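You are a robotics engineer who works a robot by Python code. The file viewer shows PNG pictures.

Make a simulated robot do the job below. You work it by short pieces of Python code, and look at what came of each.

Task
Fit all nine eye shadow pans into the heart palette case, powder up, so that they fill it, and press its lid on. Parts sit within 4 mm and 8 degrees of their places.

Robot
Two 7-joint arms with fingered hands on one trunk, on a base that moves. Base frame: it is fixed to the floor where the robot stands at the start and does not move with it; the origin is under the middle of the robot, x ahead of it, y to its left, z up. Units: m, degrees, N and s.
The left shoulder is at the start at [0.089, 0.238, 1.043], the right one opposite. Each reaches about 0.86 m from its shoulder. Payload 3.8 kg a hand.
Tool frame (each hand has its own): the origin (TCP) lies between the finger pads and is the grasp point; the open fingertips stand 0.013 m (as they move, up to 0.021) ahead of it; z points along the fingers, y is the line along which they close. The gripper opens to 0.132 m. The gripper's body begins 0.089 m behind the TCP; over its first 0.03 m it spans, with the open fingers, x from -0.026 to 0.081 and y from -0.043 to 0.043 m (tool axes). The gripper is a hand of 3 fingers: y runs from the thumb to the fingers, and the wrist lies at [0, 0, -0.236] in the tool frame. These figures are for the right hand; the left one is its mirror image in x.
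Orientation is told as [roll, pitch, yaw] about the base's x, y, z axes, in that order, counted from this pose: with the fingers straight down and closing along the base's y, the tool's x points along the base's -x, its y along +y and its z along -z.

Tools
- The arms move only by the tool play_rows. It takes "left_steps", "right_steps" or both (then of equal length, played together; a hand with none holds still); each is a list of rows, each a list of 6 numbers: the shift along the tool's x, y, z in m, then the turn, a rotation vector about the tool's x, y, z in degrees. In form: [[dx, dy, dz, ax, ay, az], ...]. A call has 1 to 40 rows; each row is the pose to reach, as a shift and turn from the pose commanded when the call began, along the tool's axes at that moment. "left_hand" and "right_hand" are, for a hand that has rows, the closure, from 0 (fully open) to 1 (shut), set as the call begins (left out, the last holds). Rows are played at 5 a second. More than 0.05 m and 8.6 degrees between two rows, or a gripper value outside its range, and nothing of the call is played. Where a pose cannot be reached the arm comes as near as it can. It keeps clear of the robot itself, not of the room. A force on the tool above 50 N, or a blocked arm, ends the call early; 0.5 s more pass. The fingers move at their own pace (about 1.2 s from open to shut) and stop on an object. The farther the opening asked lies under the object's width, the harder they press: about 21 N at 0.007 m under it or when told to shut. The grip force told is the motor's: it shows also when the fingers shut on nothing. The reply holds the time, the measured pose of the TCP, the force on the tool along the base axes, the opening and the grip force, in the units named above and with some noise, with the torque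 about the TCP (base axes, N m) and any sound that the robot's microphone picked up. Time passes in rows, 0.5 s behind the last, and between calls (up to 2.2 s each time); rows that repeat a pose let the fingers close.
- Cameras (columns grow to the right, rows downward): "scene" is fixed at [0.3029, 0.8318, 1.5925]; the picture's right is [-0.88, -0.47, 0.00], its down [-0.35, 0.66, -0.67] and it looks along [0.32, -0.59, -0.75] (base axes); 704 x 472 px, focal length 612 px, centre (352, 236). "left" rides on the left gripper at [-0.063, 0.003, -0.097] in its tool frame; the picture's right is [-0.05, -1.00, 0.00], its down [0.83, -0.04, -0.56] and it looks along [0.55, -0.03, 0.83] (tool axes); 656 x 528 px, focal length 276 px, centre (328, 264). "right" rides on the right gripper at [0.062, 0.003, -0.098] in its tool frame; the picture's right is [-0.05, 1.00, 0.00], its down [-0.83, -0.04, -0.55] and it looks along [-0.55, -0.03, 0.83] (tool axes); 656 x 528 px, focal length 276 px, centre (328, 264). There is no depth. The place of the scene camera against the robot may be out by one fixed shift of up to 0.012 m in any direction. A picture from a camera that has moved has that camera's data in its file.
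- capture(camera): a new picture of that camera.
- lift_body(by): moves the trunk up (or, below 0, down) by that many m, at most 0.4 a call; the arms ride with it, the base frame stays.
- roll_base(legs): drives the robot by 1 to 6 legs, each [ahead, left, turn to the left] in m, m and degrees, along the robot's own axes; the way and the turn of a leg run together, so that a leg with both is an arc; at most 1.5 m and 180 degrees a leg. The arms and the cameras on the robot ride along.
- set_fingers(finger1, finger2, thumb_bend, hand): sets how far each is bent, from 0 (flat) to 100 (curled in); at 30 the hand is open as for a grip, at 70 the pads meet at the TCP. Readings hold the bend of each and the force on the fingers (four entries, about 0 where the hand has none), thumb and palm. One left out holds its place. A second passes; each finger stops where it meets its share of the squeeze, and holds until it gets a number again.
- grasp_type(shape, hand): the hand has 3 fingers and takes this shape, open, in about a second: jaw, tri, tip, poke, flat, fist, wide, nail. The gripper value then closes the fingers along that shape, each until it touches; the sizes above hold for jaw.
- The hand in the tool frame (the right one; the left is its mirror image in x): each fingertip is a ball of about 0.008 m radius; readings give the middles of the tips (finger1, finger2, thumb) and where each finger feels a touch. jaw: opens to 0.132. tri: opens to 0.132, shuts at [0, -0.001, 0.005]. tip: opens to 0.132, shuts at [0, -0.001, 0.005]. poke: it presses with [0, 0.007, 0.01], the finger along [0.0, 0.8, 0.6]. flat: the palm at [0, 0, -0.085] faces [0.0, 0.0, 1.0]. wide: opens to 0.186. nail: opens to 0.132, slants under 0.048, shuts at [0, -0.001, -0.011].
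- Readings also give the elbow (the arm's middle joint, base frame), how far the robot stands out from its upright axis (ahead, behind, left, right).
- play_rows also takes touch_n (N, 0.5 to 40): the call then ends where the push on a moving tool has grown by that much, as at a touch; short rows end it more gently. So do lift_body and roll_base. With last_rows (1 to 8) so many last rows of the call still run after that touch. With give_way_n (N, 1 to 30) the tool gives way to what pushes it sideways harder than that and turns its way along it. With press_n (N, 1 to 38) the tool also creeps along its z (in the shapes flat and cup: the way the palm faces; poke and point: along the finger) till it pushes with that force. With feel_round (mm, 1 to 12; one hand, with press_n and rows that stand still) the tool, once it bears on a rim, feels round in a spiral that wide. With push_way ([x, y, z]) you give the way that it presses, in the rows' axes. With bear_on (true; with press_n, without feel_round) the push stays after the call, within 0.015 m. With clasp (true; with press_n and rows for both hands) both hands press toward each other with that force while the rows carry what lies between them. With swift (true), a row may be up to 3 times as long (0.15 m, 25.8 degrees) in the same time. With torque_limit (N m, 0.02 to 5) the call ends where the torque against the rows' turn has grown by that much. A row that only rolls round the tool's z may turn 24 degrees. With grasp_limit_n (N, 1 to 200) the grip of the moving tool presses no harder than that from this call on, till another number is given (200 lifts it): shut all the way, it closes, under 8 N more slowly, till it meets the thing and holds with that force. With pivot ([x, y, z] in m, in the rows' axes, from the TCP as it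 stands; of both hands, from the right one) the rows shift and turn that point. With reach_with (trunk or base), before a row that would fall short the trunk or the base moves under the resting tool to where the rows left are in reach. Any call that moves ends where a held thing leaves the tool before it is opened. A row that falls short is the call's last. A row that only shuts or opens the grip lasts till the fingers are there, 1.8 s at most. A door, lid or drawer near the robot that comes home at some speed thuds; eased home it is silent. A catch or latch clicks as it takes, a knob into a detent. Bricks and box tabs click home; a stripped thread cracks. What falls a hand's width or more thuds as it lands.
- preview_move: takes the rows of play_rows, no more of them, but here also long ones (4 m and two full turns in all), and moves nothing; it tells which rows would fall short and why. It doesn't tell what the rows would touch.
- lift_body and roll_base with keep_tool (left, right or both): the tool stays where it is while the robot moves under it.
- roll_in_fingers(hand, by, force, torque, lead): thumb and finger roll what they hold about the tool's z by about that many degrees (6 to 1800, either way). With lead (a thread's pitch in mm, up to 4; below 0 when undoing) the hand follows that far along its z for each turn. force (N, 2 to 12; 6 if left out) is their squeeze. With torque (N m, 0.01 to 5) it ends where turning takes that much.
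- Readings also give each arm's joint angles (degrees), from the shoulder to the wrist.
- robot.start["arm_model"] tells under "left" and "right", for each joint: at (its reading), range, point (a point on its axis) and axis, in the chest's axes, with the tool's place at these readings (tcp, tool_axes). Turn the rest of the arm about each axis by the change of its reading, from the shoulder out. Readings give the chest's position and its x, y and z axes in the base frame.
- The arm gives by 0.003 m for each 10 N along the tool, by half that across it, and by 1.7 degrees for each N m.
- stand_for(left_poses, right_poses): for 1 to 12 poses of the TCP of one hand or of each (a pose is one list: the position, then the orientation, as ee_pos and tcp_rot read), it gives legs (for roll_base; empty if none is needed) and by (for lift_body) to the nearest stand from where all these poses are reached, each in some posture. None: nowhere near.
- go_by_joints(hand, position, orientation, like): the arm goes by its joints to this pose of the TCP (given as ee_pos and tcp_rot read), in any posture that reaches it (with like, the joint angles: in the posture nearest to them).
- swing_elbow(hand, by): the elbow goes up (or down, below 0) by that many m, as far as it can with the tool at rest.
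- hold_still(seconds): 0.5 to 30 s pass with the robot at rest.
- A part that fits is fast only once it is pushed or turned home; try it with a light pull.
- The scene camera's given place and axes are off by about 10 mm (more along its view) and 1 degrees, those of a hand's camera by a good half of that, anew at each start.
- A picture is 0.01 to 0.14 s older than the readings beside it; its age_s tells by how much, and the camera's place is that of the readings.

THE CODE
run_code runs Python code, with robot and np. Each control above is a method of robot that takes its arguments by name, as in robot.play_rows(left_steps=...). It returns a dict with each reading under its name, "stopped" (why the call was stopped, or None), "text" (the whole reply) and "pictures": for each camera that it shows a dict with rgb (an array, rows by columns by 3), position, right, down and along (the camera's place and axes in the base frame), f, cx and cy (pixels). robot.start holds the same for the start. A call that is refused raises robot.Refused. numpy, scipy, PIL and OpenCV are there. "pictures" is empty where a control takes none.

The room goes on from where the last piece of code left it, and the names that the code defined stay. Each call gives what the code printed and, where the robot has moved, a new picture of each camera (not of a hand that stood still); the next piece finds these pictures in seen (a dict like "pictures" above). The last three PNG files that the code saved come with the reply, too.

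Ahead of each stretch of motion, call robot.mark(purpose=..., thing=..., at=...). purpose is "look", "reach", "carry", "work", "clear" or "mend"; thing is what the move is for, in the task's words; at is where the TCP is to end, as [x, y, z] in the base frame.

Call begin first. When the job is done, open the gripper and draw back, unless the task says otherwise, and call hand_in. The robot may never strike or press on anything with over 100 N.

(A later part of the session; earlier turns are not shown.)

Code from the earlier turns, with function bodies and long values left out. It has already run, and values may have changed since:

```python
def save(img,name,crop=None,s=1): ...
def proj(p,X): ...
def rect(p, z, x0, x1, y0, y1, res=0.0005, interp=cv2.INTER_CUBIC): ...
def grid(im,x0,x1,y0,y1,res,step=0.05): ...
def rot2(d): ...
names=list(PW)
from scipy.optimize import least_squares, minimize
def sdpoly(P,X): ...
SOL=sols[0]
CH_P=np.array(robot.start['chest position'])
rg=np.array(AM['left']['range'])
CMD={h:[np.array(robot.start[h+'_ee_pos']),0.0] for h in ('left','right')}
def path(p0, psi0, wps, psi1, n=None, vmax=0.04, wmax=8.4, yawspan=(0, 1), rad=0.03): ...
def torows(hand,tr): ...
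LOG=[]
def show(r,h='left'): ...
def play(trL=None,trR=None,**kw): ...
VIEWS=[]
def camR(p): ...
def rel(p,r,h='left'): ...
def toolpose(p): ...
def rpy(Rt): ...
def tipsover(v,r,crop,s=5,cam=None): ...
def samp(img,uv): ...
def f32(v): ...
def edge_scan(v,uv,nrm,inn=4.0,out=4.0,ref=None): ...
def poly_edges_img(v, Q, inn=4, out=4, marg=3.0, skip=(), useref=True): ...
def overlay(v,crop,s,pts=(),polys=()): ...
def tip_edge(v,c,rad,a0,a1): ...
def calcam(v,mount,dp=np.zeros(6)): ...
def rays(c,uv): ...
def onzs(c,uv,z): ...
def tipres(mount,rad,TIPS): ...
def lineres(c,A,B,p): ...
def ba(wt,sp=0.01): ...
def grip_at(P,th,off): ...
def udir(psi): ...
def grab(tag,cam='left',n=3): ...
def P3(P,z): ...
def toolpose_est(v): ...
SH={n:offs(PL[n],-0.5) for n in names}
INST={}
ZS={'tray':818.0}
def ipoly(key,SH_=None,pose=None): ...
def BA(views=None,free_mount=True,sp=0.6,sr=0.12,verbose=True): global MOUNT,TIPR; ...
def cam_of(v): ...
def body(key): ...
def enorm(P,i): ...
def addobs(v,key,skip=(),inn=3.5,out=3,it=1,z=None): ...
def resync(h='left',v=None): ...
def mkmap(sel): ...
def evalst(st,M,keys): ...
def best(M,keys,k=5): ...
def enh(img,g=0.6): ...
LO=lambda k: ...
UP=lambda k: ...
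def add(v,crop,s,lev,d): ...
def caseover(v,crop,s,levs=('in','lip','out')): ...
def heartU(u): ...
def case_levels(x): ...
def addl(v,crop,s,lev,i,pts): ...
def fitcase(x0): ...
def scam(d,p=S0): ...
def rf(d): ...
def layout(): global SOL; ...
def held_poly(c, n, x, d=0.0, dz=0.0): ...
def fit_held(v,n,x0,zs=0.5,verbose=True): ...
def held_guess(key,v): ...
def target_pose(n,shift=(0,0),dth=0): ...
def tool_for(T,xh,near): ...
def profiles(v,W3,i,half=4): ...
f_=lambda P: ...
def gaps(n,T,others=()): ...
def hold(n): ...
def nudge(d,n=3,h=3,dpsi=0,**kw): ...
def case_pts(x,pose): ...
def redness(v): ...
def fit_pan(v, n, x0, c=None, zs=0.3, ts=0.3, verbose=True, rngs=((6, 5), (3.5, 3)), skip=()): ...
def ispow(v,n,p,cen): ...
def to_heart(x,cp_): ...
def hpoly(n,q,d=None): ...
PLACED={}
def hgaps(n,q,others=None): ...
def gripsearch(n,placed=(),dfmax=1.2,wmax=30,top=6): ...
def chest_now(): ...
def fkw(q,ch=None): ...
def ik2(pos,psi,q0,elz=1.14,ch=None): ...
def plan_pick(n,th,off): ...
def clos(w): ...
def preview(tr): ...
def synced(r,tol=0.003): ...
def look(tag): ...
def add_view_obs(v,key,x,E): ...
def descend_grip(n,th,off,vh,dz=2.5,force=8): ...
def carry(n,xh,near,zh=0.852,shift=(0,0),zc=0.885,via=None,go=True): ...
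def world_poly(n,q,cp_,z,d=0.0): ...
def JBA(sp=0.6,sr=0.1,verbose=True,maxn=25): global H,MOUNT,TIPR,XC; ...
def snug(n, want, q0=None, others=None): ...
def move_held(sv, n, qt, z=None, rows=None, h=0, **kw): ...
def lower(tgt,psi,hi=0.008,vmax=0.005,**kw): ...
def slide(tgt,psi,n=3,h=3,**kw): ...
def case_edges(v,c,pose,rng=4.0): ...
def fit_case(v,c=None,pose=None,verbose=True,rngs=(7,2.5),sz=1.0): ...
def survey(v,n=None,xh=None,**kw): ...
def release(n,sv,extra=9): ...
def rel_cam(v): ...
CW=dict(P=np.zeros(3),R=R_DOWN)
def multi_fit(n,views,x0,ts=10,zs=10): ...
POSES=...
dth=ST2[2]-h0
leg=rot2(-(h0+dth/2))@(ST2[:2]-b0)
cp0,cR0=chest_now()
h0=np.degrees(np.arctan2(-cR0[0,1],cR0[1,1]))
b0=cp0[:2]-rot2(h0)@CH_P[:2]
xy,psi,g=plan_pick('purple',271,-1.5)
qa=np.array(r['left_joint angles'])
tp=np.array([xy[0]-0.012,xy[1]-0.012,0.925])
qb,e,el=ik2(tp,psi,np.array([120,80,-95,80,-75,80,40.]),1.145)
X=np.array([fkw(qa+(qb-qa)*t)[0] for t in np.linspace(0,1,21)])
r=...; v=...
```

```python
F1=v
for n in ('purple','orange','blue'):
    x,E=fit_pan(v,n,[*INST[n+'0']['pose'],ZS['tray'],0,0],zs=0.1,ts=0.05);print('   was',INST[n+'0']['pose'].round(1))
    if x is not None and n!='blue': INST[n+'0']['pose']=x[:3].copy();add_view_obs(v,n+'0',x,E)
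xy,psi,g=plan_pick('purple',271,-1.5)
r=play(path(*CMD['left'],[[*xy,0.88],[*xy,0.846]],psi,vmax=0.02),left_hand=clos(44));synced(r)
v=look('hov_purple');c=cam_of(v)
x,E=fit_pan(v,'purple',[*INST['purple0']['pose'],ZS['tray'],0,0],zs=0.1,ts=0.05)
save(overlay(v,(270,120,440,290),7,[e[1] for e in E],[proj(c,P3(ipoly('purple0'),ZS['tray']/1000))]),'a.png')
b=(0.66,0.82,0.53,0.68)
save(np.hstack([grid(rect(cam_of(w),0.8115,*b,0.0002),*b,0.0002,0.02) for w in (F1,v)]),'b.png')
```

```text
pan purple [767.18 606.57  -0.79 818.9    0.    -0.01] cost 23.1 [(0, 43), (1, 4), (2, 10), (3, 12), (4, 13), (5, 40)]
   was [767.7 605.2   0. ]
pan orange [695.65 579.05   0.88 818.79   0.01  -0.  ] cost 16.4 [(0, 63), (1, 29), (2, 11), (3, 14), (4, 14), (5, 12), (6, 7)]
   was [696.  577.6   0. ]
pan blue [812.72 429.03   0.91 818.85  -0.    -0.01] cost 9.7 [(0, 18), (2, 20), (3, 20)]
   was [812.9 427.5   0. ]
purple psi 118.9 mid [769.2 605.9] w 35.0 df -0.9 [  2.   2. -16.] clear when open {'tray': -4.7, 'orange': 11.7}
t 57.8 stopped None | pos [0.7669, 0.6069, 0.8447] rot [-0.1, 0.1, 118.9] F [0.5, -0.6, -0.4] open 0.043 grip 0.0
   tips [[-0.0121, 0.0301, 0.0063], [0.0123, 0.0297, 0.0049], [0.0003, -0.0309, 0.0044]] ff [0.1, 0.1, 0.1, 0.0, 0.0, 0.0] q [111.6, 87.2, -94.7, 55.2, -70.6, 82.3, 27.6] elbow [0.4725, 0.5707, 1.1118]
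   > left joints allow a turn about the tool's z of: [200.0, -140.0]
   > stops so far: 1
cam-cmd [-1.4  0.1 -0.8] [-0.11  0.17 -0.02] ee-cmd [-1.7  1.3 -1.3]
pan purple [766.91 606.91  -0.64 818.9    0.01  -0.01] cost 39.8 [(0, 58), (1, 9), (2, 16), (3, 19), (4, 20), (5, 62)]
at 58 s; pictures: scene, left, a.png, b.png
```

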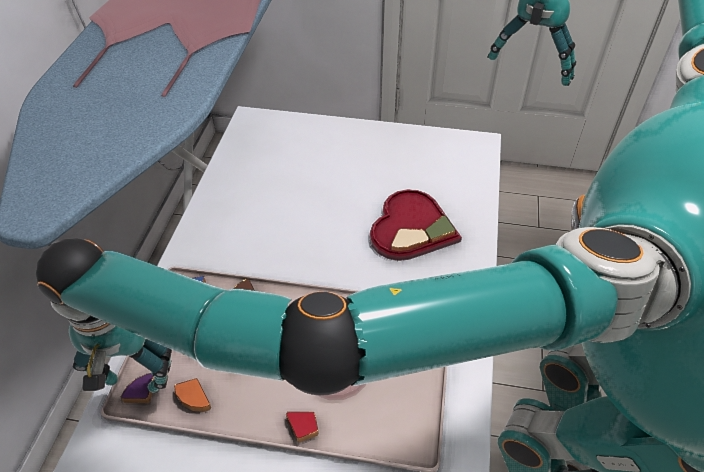

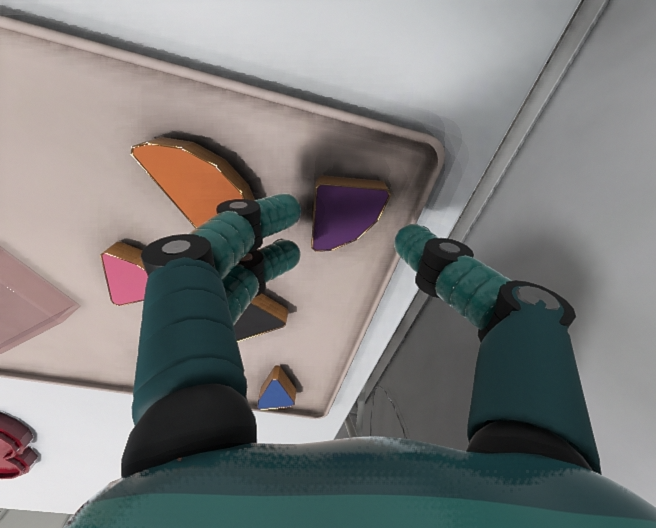

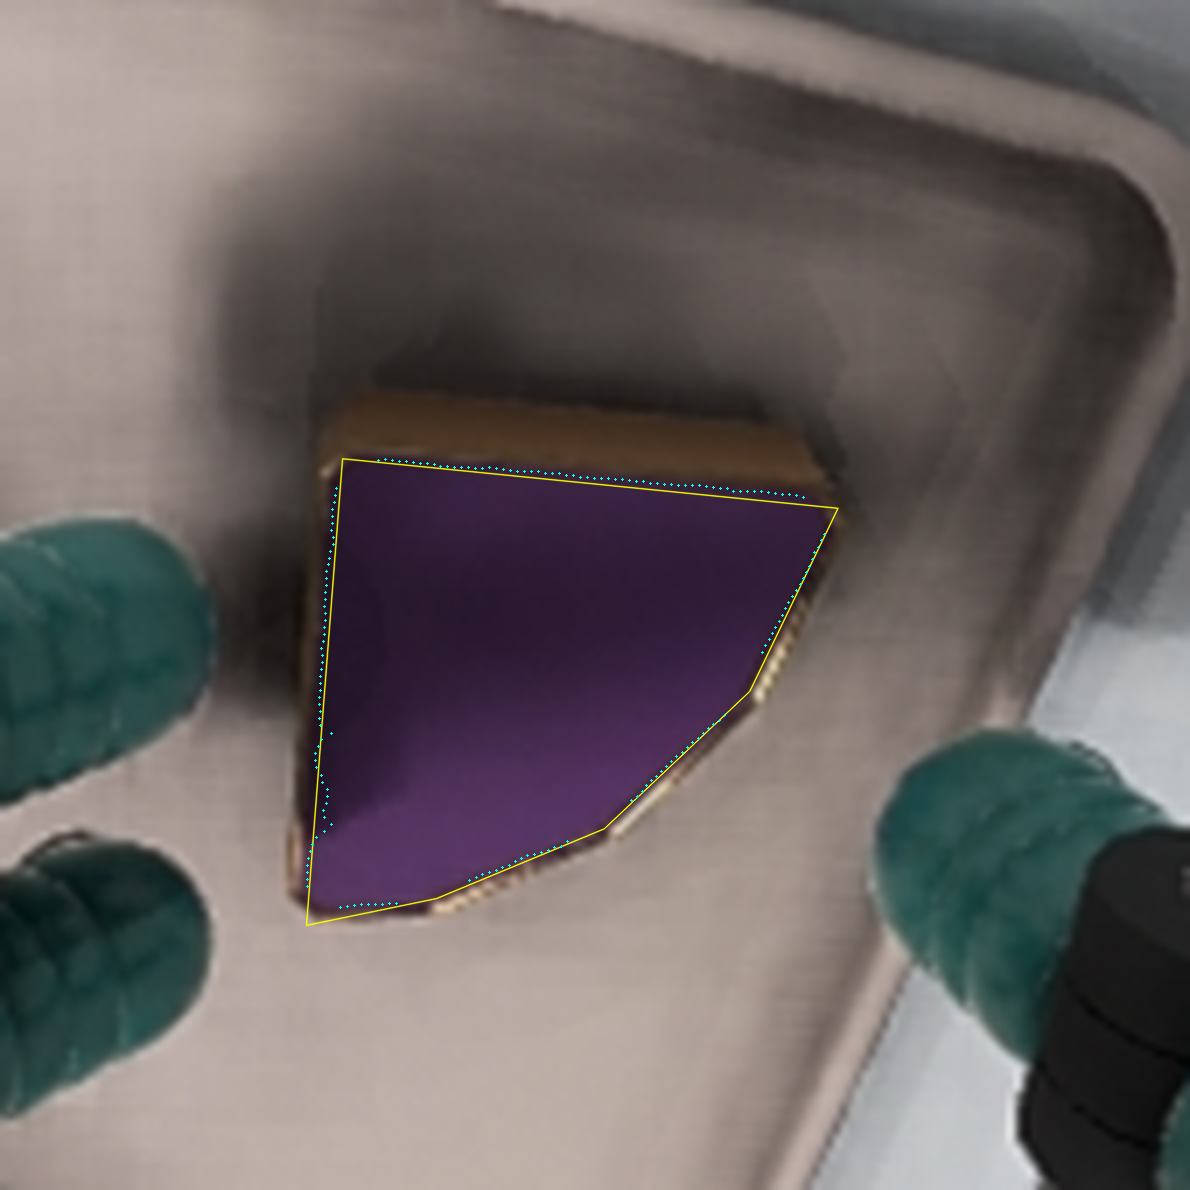

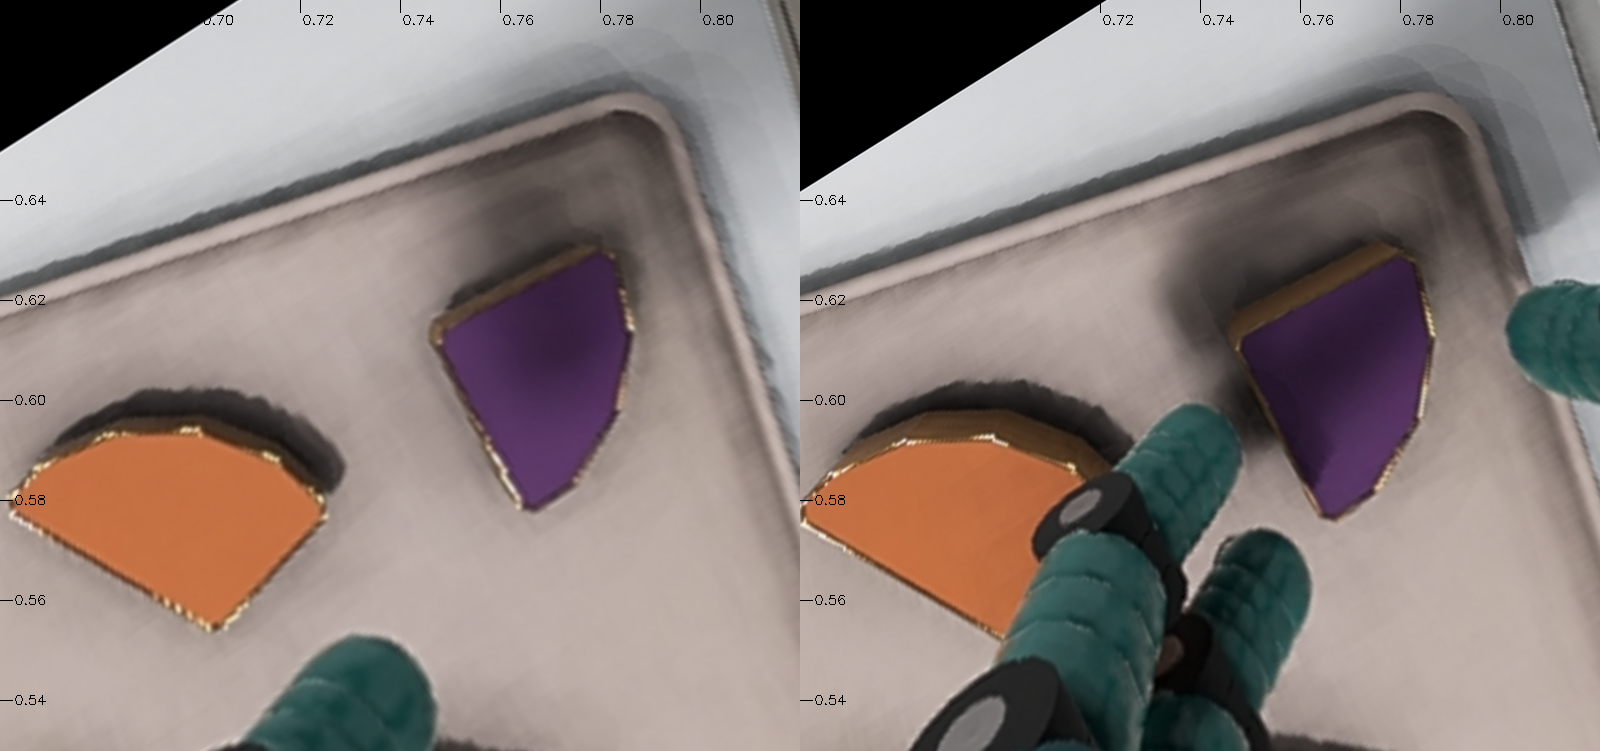

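```python
SOBS={n:[] for n in names}   # (camera, edges, kind, pose) per pan for shape refinement
def add_shape(n,v,x,E,held=False):
    SOBS[n].append(dict(c=cam_of(v),E=E,x=np.array(x,float),held=held,tag=v['tag']))
def refine_shape(n,verbose=True):
    O=SOBS[n];m=len(SH[n]);S0_=SH[n].copy()
    def rf(y):
        SH[n]=y[:2*m].reshape(-1,2);out=[(SH[n]-S0_).ravel()/2.0]
        for j,o in enumerate(O):
            x=y[2*m+6*j:2*m+6*j+6];W=held_poly(o['c'] if o['held'] else CW,n,x)
            out+=[lineres(o['c'],W[i],W[(i+1)%m],p)*np.sqrt(min(1,8/len(p)))/0.3 for i,p in o['E']]
            out+=[(x-o['x'])/[5,5,5,0.4,0.3 if o['held'] else 0.05,0.3 if o['held'] else 0.05]]
        return np.concatenate(out)
    s=least_squares(rf,np.concatenate([SH[n].ravel()]+[o['x'] for o in O]),loss='soft_l1');rf(s.x)
    if verbose:
        e=np.roll(SH[n],-1,0)-SH[n];a=np.degrees(np.arctan2(e[:,1],e[:,0]));ang=180-((a-np.roll(a,1))%360)
        print(n,'shape moved',np.linalg.norm(SH[n]-S0_,axis=1).round(1),'cost',round(s.cost,1),' '.join('<%d> %.1f'%(x,l) for x,l in zip(ang,np.linalg.norm(e,axis=1))))
    return s.x[2*m:].reshape(-1,6)
def hover_fit(n,v,views=()):
    for w in list(views)+[v]:
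        x,E=fit_pan(w,n,[*INST[n+'0']['pose'],ZS['tray'],0,0],zs=0.1,ts=0.05,verbose=False)
        if x is not None and len(E)>=2: add_shape(n,w,x,E)
    refine_shape(n)
    x,E=fit_pan(v,n,[*INST[n+'0']['pose'],ZS['tray'],0,0],zs=0.1,ts=0.05);SOBS[n][-1].update(E=E,x=x);refine_shape(n)
    x,E=fit_pan(v,n,x,zs=0.1,ts=0.05);INST[n+'0']['pose']=x[:3].copy();c=cam_of(v)
    save(overlay(v,(265,120,445,300),6,[e[1] for e in E],[proj(c,P3(ipoly(n+'0'),ZS['tray']/1000))]),'b.png')
HP=v;hover_fit('purple',v,[F1]);PB=layout()
for th in (268,270,272):
  for off in (-3,-2,-1,0):
    g=grip_at(hpoly('purple',np.array([*SOL['purple'][1],SOL['purple'][0]])),th,off)
    print(th,off,g and (np.round(g['ang']),round(g['df'],1),round(g['worst']),'cream',sdpoly(hpoly('cream',PLACED['cream']),g['balls']).min().round(1)-8))
```

```text
purple shape moved [0.4 1.7 1.  0.2 1.5 1.1] cost 21.8 <89> 38.0 <81> 8.8 <159> 15.9 <157> 14.7 <158> 17.8 <73> 37.1
pan purple [766.75 606.41  -1.46 818.75   0.01   0.01] cost 19.4 [(0, 55), (1, 6), (2, 18), (3, 17), (4, 24), (5, 64)]
purple shape moved [0.  0.1 0.1 0.1 0.1 0.1] cost 21.8 <88> 38.0 <81> 8.7 <159> 15.8 <157> 14.9 <158> 17.7 <73> 37.2
pan purple [766.76 606.38  -1.31 818.68   0.     0.01] cost 19.6 [(0, 55), (1, 5), (2, 18), (3, 17), (4, 24), (5, 64)]
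gap [0.39 1.07] rms 0.49 cost 34.9
268 -3 (array([ -2.,  -2., -16.]), np.float64(0.7), 24, 'cream', np.float64(1.4000000000000004))
268 -2 (array([ -2.,  -2., -16.]), np.float64(0.7), 16, 'cream', np.float64(0.5))
268 -1 (array([ -2.,  -2., -16.]), np.float64(0.7), 16, 'cream', np.float64(-0.2999999999999998))
268 0 (array([ -2.,  -2., -16.]), np.float64(0.7), 16, 'cream', np.float64(-1.0999999999999996))
270 -3 (array([  0.,   0., -18.]), np.float64(-0.2), 19, 'cream', np.float64(2.1999999999999993))
270 -2 (array([  0.,   0., -18.]), np.float64(-0.2), 18, 'cream', np.float64(1.3000000000000007))
270 -1 (array([  0.,   0., -18.]), np.float64(-0.2), 18, 'cream', np.float64(0.40000000000000036))
270 0 (array([  0.,   0., -18.]), np.float64(-0.2), 18, 'cream', np.float64(-0.40000000000000036))
272 -3 (array([  2.,   2., -20.]), np.float64(-1.0), 20, 'cream', np.float64(2.9000000000000004))
272 -2 (array([  2.,   2., -20.]), np.float64(-1.0), 20, 'cream', np.float64(2.0))
272 -1 (array([  2.,   2., -20.]), np.float64(-1.0), 20, 'cream', np.float64(1.0999999999999996))
272 0 (array([  2.,   2., -20.]), np.float64(-1.0), 20, 'cream', np.float64(0.3000000000000007))
at 58 s; pictures: b.png
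```

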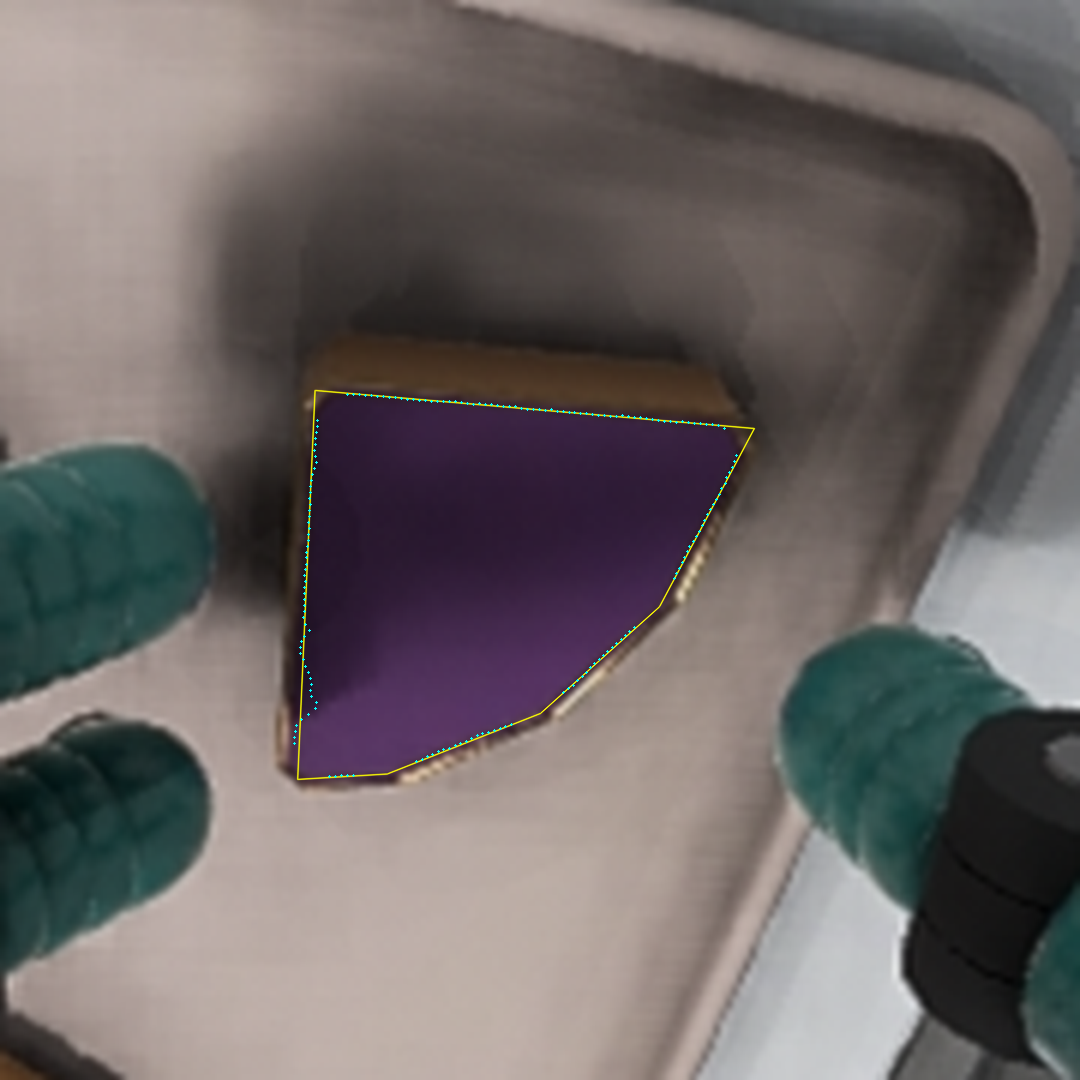

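```python
def descend_grip(n,th,off,vh,dz=2.3,force=8,bias=0.0):
    xy,psi,g=plan_pick(n,th,off);psi+=360*np.round((CMD['left'][1]-psi)/360);xy=xy+bias/1000*udir(psi)
    c=cam_of(vh);o=c['P']-vh['cmd'][0]
    tgt=np.array([*xy,(ZS['tray']+dz)/1000])-o
    p=CMD['left'][0]
    r=play(path(*CMD['left'],[[tgt[0],tgt[1],p[2]-0.008],tgt],psi,n=4,yawspan=(0,0.6),rad=0.004),touch_n=4)
    if r['stopped'] is not None: resync();return None
    r=play(hold(1),left_hand=1.0,grasp_limit_n=force)
    w=look('g_'+n);w['tp']=(CMD['left'][0]+o,w['tp'][1])
    x0=held_guess(n+'0',w);xh,E=fit_held(w,n,x0,zs=0.8);c=cam_of(w)
    print('expected',x0.round(2))
    save(overlay(w,(250,130,450,330),5,[e[1] for e in E],[proj(c,held_poly(c,n,xh))]),'a.png')
    return xh
xh=descend_grip('purple',269,-2.3,HP,bias=1.2)
```

```text
purple psi 117.7 mid [768.9 605.5] w 34.5 df 0.3 [ -1.  -1. -17.] clear when open {'tray': -4.2, 'orange': 11.6}
t 59.2 stopped None | pos [0.7681, 0.6044, 0.8212] rot [-0.2, 0.1, 117.9] F [-0.1, 0.7, 0.8] open 0.0429 grip 0.1
   tips [[-0.0121, 0.0301, 0.0063], [0.0123, 0.0297, 0.0049], [0.0003, -0.0309, 0.0044]] ff [0.1, 0.0, 0.0, 0.0, 0.7, 0.0] q [108.6, 86.4, -94.6, 55.5, -69.9, 79.3, 26.8] elbow [0.4707, 0.5712, 1.102]
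   > left_touch: [-, -, [0.0057, -0.0373, 0.0098]]
   > left joints allow a turn about the tool's z of: [200.0, -150.0]
   > stops so far: 1
t 60.3 stopped None | pos [0.7681, 0.6045, 0.8209] rot [-0.1, 0.0, 117.9] F [-0.1, 0.0, -0.1] open 0.0313 grip 8.1
   tips [[-0.0116, 0.0231, 0.0049], [0.0127, 0.0225, 0.0048], [-0.0002, -0.0252, 0.0037]] ff [4.1, 2.9, 0.0, 0.0, 6.6, 0.0] q [108.6, 86.4, -94.6, 55.4, -69.9, 79.3, 26.8] elbow [0.4707, 0.5712, 1.102]
   > left_mean force: [-0.17, -0.13, 0.17]
   > left_touch: [[-0.0109, 0.0169, 0.0052], [0.0113, 0.0165, 0.0048], [-0.0018, -0.0193, 0.0037]]
   > right_mean force: [-0.03, 0.01, -0.09]
   > left joints allow a turn about the tool's z of: [200.0, -150.0]
   > stops so far: 1
cam-cmd [-0.3  1.1  0.9] [-0.12  0.06  0.25] ee-cmd [ 0.1  0.2 -0.8]
held purple [   2.8     0.34 -119.18   -2.23    1.29   -0.4 ] cost 8.4 [(0, 22), (1, 4), (2, 18), (3, 17), (4, 14), (5, 73)]
expected [   1.77   -0.41 -119.05   -2.3     0.      0.  ]
at 60 s; pictures: scene, left, a.png
```

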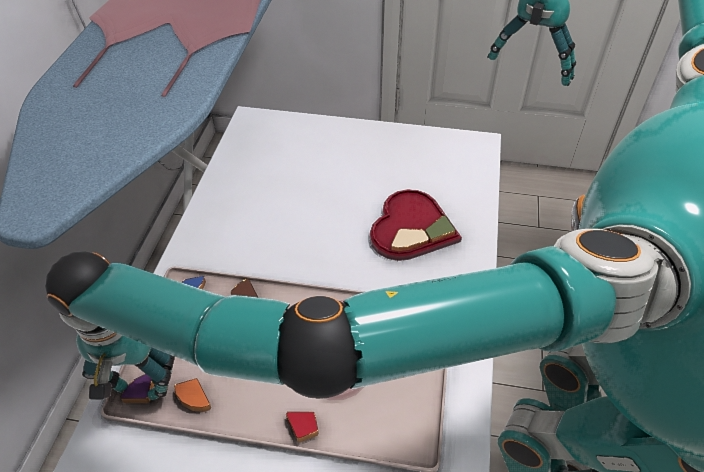

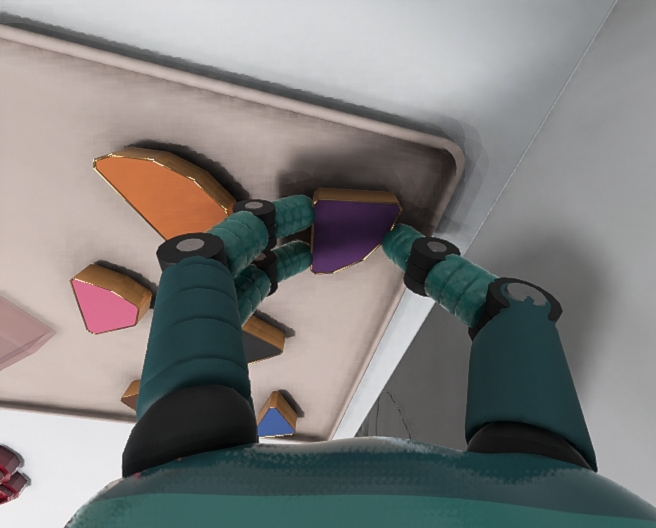

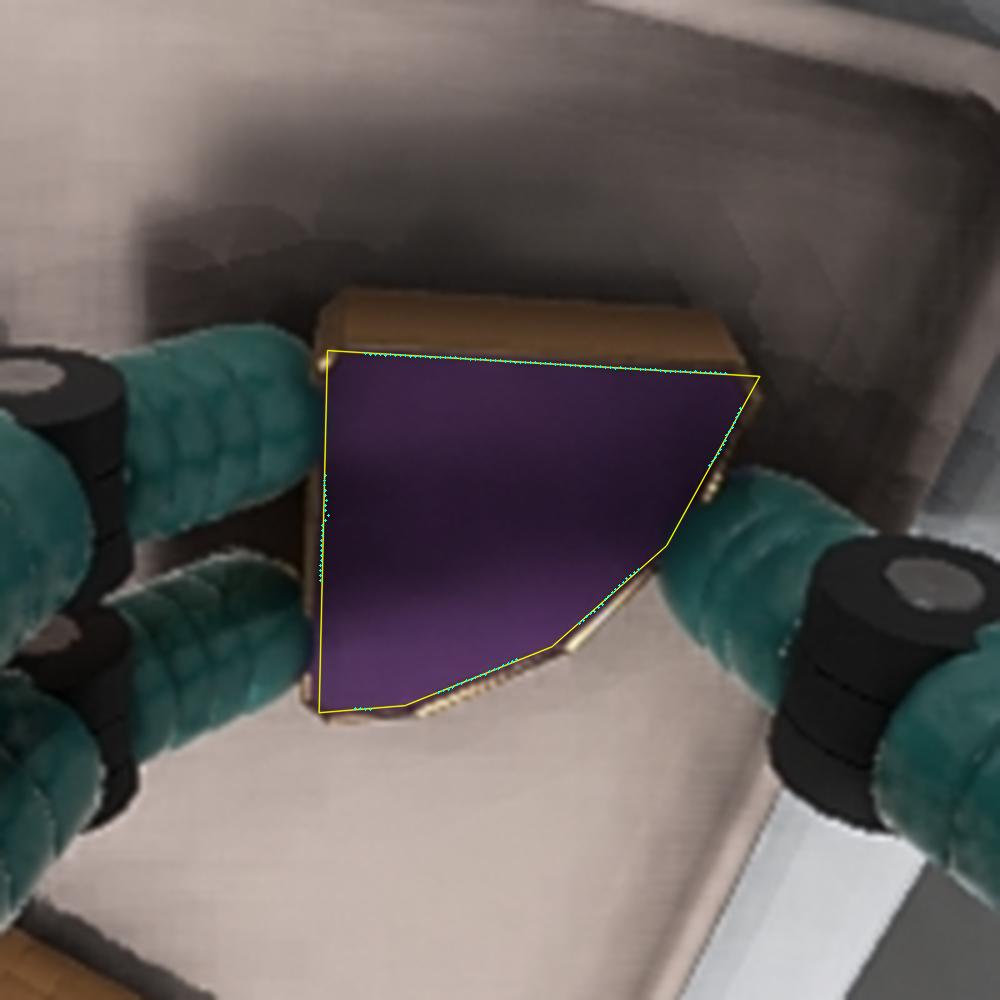

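```python
v=carry('purple',xh,185,shift=(0,-2),go=False)
T=target_pose('purple',(0,-2));xy,psi=tool_for(T,xh,185)
for z in (0.885,0.852,0.83):
  for elz in (1.24,1.26,1.28,1.30,1.32):
    rg_=rg.copy();rg[6]=[-400,400]
    q,e,el=ik2(np.array([*xy,z]),psi,np.array([150,60,-125,120,-65,50,170.]),elz);rg[:]=rg_
    print(z,elz,q.round(),round(e,1),el.round(3))
```

```text
to [0.58941053 0.18465163] 184.96679302853192
22 rows: every row is in reach
0.885 1.24 [ 153.   64. -118.  119.  -65.   64.  173.] 0.0 [0.506 0.446 1.24 ]
0.885 1.26 [ 158.   62. -125.  118.  -61.   60.  170.] 0.0 [0.497 0.433 1.26 ]
0.885 1.28 [ 163.   59. -133.  118.  -57.   55.  167.] 0.0 [0.487 0.417 1.28 ]
0.885 1.3 [ 168.   54. -140.  118.  -51.   50.  162.] 0.0 [0.475 0.396 1.3  ]
0.885 1.32 [ 170.   52. -143.  118.  -48.   48.  160.] 0.0 [0.47  0.386 1.308]
0.852 1.24 [ 153.   61. -124.  119.  -67.   57.  174.] 0.0 [0.513 0.431 1.24 ]
0.852 1.26 [ 158.   58. -131.  119.  -63.   52.  171.] 0.0 [0.505 0.415 1.26 ]
0.852 1.28 [ 163.   54. -138.  119.  -57.   47.  167.] 0.0 [0.494 0.394 1.28 ]
0.852 1.3 [ 167.   49. -146.  119.  -49.   41.  160.] 0.0 [0.482 0.367 1.3  ]
0.852 1.32 [ 168.   47. -147.  119.  -47.   40.  159.] 0.1 [0.479 0.36  1.304]
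0.83 1.24 [ 152.   59. -128.  119.  -68.   52.  174.] 0.0 [0.518 0.418 1.24 ]
0.83 1.26 [ 157.   55. -135.  119.  -63.   47.  171.] 0.0 [0.509 0.398 1.26 ]
0.83 1.28 [ 162.   50. -142.  119.  -56.   41.  166.] 0.0 [0.499 0.374 1.28 ]
0.83 1.3 [ 165.   46. -147.  119.  -50.   37.  161.] 0.0 [0.49  0.354 1.293]
0.83 1.32 [ 165.   46. -147.  119.  -50.   37.  161.] 0.1 [0.49  0.353 1.293]
at 60 s; pictures: scene
```

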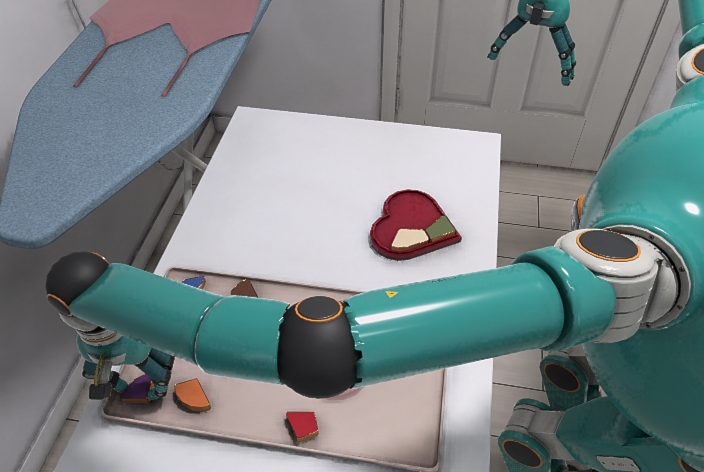

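```python
v=carry('purple',xh,185,shift=(0,-2),zh=0.856)
sv=survey(v,'purple',xh,s=4)
```

```text
to [0.58941053 0.18465163] 184.96679302853192
22 rows: every row is in reach
t 65.2 stopped None | pos [0.5898, 0.1847, 0.8557] rot [-0.1, -0.4, -175.1] F [-0.2, 0.2, -0.9] open 0.0316 grip 7.4
   tips [[-0.0116, 0.0231, 0.0049], [0.0127, 0.0225, 0.0048], [-0.0002, -0.0252, 0.0037]] ff [4.0, 2.8, 0.0, 0.0, 6.3, 0.1] q [155.4, 60.7, -126.3, 119.0, -64.0, 56.6, 171.8] elbow [0.5082, 0.4287, 1.2463]
   > left_touch: [[-0.0125, 0.0176, 0.0051], [0.0105, 0.0164, 0.0052], [-0.0019, -0.0188, 0.0043]]
   > left joints allow a turn about the tool's z of: [350.0, -10.0]
   > stops so far: 1
cam-cmd [-0.7  0.6  2.2] [-0.16 -0.34 -0.13] ee-cmd [ 0.4  0.  -0.3]
tool-cmd [-0.1  0.2  1.5]
h_purple case [481.39 127.01   5.83   0.01] cost 8.8 edges [0, 1, 2, 3, 4, 5, 10, 14, 15, 16, 17]
  green z 827.2 moved [ 0.2 -0.1 -0.3] [(0, 130), (1, 50), (2, 31)]
  cream z 825.8 moved [ 0.8  0.6 -0.1] [(0, 47), (1, 89), (2, 72), (3, 19), (4, 27), (5, 88)]
held purple [   3.65    0.59 -118.16   -0.51    0.87   -1.19] cost 12.3 [(0, 21), (1, 4), (2, 19), (3, 18), (4, 15), (5, 75)]
held at [109.6   46.    60.87] ztop 857.0 nominal [111.4  49.9] 59.9
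  gaps [(1, 'wall', [2.6, 2.6, 2.6]), (2, 'wall', [4.0, 4.3, 4.2]), (5, 'cream', [-0.9, -0.8, -0.8])]
at 65 s; pictures: scene, left, a.png
```

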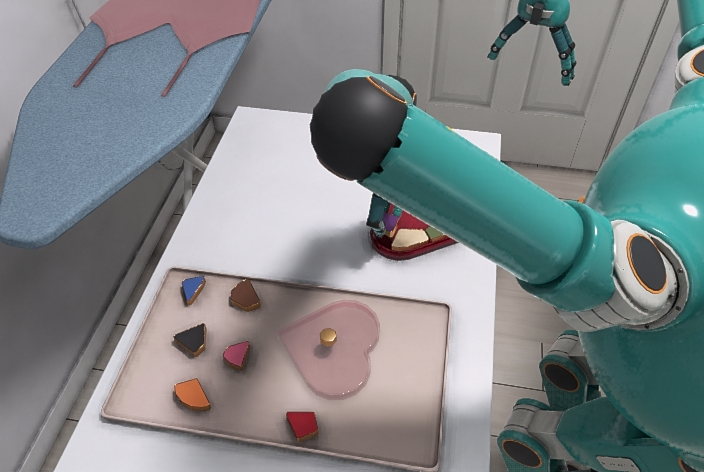

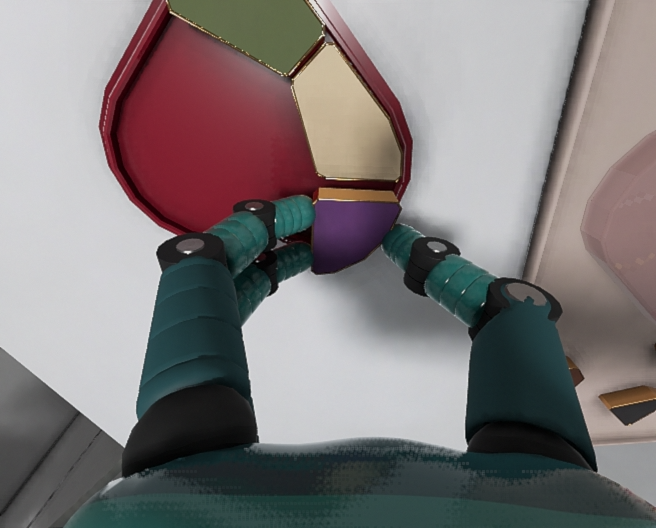

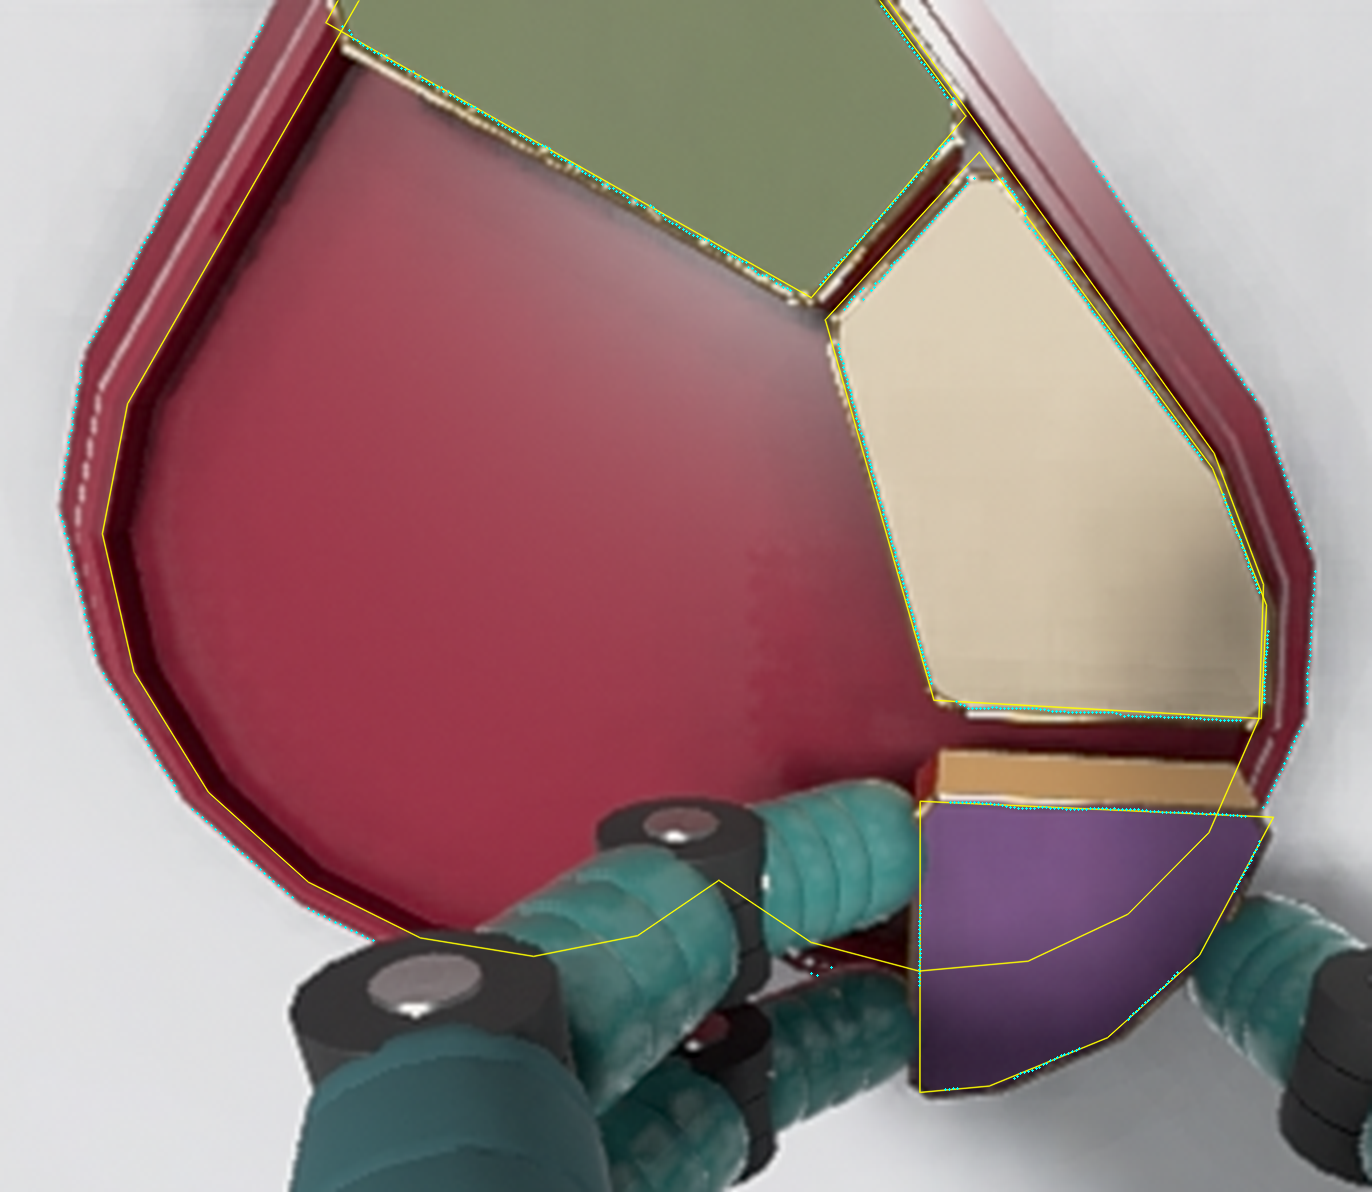

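```python
def robust(r): return np.sign(r)*np.sqrt(2*(np.sqrt(1+r*r)-1))
def get_edges(v,c,n,W,inn,out,marg=5,skip=()):
    Q=proj(c,W);E=poly_edges_img(v,Q,inn,out,marg,skip,useref=None)
    if 'P' in c and 'r' in v:
        T=[c['P']+c['R']@np.array(t)-c['position'] for t in v['r']['left_fingertips']]
        E=[(i,p[np.min([np.linalg.norm(np.cross(rays(c,p),t),axis=1) for t in T],0)>0.0095]) for i,p in E]
    E=[(i,p[ispow(v,n,p,Q.mean(0))]) for i,p in E if len(p)]
    return [e for e in E if len(e[1])>2]
def fit_any(v,n,x0,c,frame,zs,ts,rngs,verbose,tag):
    x0=np.array(x0,float);x=np.append(x0[:6],0.0)
    for inn,out in rngs:
        E=get_edges(v,c,n,held_poly(frame,n,x,x[6]),inn,out)
        if not E: return None,[]
        def rf(y):
            W=held_poly(frame,n,y,y[6])
            return np.concatenate([robust(lineres(c,W[i],W[(i+1)%len(W)],p)/0.4)*np.sqrt(min(1,5/len(p))) for i,p in E]+[[(y[3]-x0[3])/zs],(y[4:6]-x0[4:6])/ts,(y[:3]-x0[:3])/5,[y[6]/0.3]])
        s=least_squares(rf,x);x=s.x
    if verbose: print(tag,n,x.round(2),'cost',round(s.cost,1),[(i,len(p)) for i,p in E])
    return x[:6],E
def fit_pan(v,n,x0,c=None,zs=0.3,ts=0.3,verbose=True,rngs=((6,5),(3.5,3)),skip=()):
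    return fit_any(v,n,x0,c or cam_of(v),CW,zs,ts,rngs,verbose,'pan')
HZ={'z':-2.3}
def fit_held(v,n,x0,zs=0.3,verbose=True):
    c=cam_of(v);x0=np.array(x0,float);x0[3]=HZ['z'];x0[4:6]=0
    return fit_any(v,n,x0,c,c,0.3,0.5,((6,5),(3.5,3)),verbose,'held')
def refine_shape(n,verbose=True):
    O=SOBS[n];m=len(SH[n]);S0_=SH[n].copy()
    def rf(y):
        SH[n]=y[:2*m].reshape(-1,2);out=[(SH[n]-S0_).ravel()/2.0]
        for j,o in enumerate(O):
            x=y[2*m+7*j:2*m+7*j+7];W=held_poly(o['c'] if o['held'] else CW,n,x,x[6])
            out+=[robust(lineres(o['c'],W[i],W[(i+1)%m],p)/0.4)*np.sqrt(min(1,5/len(p))) for i,p in o['E']]
            out+=[(x-np.append(o['x'],0))/[5,5,5,0.4,0.3 if o['held'] else 0.05,0.3 if o['held'] else 0.05,0.15]]
        return np.concatenate(out)
    s=least_squares(rf,np.concatenate([SH[n].ravel()]+[np.append(o['x'],0) for o in O]));rf(s.x)
    if verbose:
        e=np.roll(SH[n],-1,0)-SH[n];a=np.degrees(np.arctan2(e[:,1],e[:,0]));ang=180-((a-np.roll(a,1))%360)
        print(n,'shape moved',np.linalg.norm(SH[n]-S0_,axis=1).round(1),'cost',round(s.cost,1),' '.join('<%d> %.1f'%(x,l) for x,l in zip(ang,np.linalg.norm(e,axis=1))),'bias',s.x[2*m+6::7].round(2))
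V={w['tag']:w for w in VIEWS if w['cam']=='left'}
ZS['case']=826.5
def add_case_shape(n,w):
    c=rel_cam(w);x,E=fit_pan(w,n,[*PLACED[n],ZS['case'],0,0],c=c,zs=0.2,ts=0.05,verbose=False,rngs=((5,4),(3.5,3)))
    if x is not None and len(E)>=2: x[3]=ZS['case'];SOBS[n].append(dict(c=c,E=E,x=x,held=False,tag=w['tag']))
for n,lst in (('green',[('a3','green1'),('a4','green1'),('a2','green0')]),('cream',[('c_hover','cream0'),('a1','cream0')]),('red',[('c_hover','red0'),('a1','red0')])):
    for t,key in lst:
        x,E=fit_pan(V[t],n,[*INST[key]['pose'],ZS['tray'],0,0],zs=0.1,ts=0.05,verbose=False);add_shape(n,V[t],x,E)
for t in ('b6','h_purple','r_cream'): add_case_shape('green',V[t])
for t in ('h_purple','r_cream','up_cream'): add_case_shape('cream',V[t])
for t in ('g_purple','h_purple'):
    x,E=fit_held(V[t],'purple',xh);x[3]=HZ['z'];add_shape('purple',V[t],x,E,True)
for n in ('green','cream','red','purple'): refine_shape(n)
for n in ('green','cream'):
    PLACED[n]=multi_fit(n,[V[t] for t in (('b6','h_purple','r_cream') if n=='green' else ('h_purple','r_cream','up_cream'))],np.array([*PLACED[n],826.5,0,0]),0.05,3)[:3]
for n in PLACED: print(n,hgaps(n,PLACED[n]))
PB=layout()
sv=survey(v,'purple',xh,s=4)
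save(enh(v['rgb'],0.8),'b.png',(270,10,420,130),9)
```

```text
held purple [   2.77    0.39 -118.86   -2.29    0.15   -0.07   -0.03] cost 3.4 [(0, 22), (1, 8), (2, 22), (3, 20), (4, 16), (5, 77)]
held purple [   2.75    0.47 -118.29   -2.26    0.13   -0.32    0.19] cost 4.8 [(0, 21), (1, 8), (2, 22), (3, 21), (4, 16), (5, 78)]
green shape moved [0.2 0.  0.1 0.1] cost 25.2 <68> 49.5 <112> 22.1 <87> 46.8 <90> 39.3 bias [-0.02 -0.1  -0.09 -0.03  0.07  0.18]
cream shape moved [0.1 0.2 0.1 0.4 0.4 0.5] cost 24.1 <93> 21.3 <114> 41.6 <107> 41.9 <81> 12.9 <157> 16.7 <164> 39.0 bias [ 0.05  0.05 -0.04 -0.04 -0.03]
red shape moved [0.1 0.  0.1 0.1] cost 1.9 <95> 27.7 <98> 27.1 <103> 37.8 <63> 40.6 bias [ 0.08 -0.08]
purple shape moved [0.1 0.4 0.2 0.4 0.3 0.1] cost 12.2 <89> 38.0 <82> 9.2 <157> 16.2 <158> 14.8 <159> 17.3 <73> 37.2 bias [-0.   -0.06 -0.06  0.13]
green [ 28.1    3.99 195.6  827.41  -0.02   0.02] cost 34.0 corner z [827.4 827.4 827.4 827.4]
   b6 [(0, 0.3), (1, 0.4), (2, 0.2), (3, 0.6)]
   h_purple [(0, -0.0), (1, 0.1), (2, 0.1)]
   r_cream [(0, -0.3), (1, 0.3), (2, -0.2), (3, -0.1)]
cream [ 70.61  45.81  68.86 826.84   0.01  -0.02] cost 60.4 corner z [826.8 826.8 826.8 826.9 826.9 826.8]
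   h_purple [(0, 0.9), (1, 0.2), (2, -0.0), (3, 0.1), (4, 0.2), (5, 0.5)]
   r_cream [(0, -0.1), (1, 0.2), (2, 0.7), (3, 0.3), (4, 0.2), (5, 0.1)]
   up_cream [(0, -0.1), (1, 0.2), (2, 0.6), (3, -0.2), (4, 0.0), (5, -0.2)]
green [(1, 'cream', [0.5, 0.8, 1.0]), (2, 'wall', [0.1, 0.2, 0.4]), (3, 'wall', [0.5, 0.6, 0.6])]
cream [(0, 'green', [1.0, 0.8, 0.5]), (3, 'wall', [-0.1, -0.1, -0.2]), (4, 'wall', [0.4, 0.4, 0.3]), (5, 'wall', [0.6, 0.6, 0.6])]
gap [0.41 1.04] rms 0.49 cost 34.0
tool-cmd [-0.1  0.2  1.5]
h_purple case [481.39 127.01   5.83  -0.  ] cost 8.8 edges [0, 1, 2, 3, 4, 5, 10, 14, 15, 16, 17]
  green z 826.5 moved [-0.1 -0.2 -0.1] [(0, 130), (1, 50), (2, 32)]
  cream z 826.4 moved [0.2 0.1 0.2] [(0, 46), (1, 89), (2, 72), (3, 17), (4, 27), (5, 89)]
held purple [   2.89    0.32 -118.04   -2.27    0.08   -0.21    0.14] cost 3.2 [(0, 21), (1, 9), (2, 23), (3, 19), (4, 16), (5, 78)]
held at [110.35  46.25  61.  ] ztop 855.2 nominal [111.2  50.1] 60.4
  gaps [(1, 'wall', [1.7, 1.7, 1.7]), (2, 'wall', [3.1, 3.4, 3.4]), (3, 'wall', [4.7, 4.6, 4.6]), (5, 'cream', [-0.5, -0.4, -0.3])]
at 65 s; pictures: a.png, b.png
```

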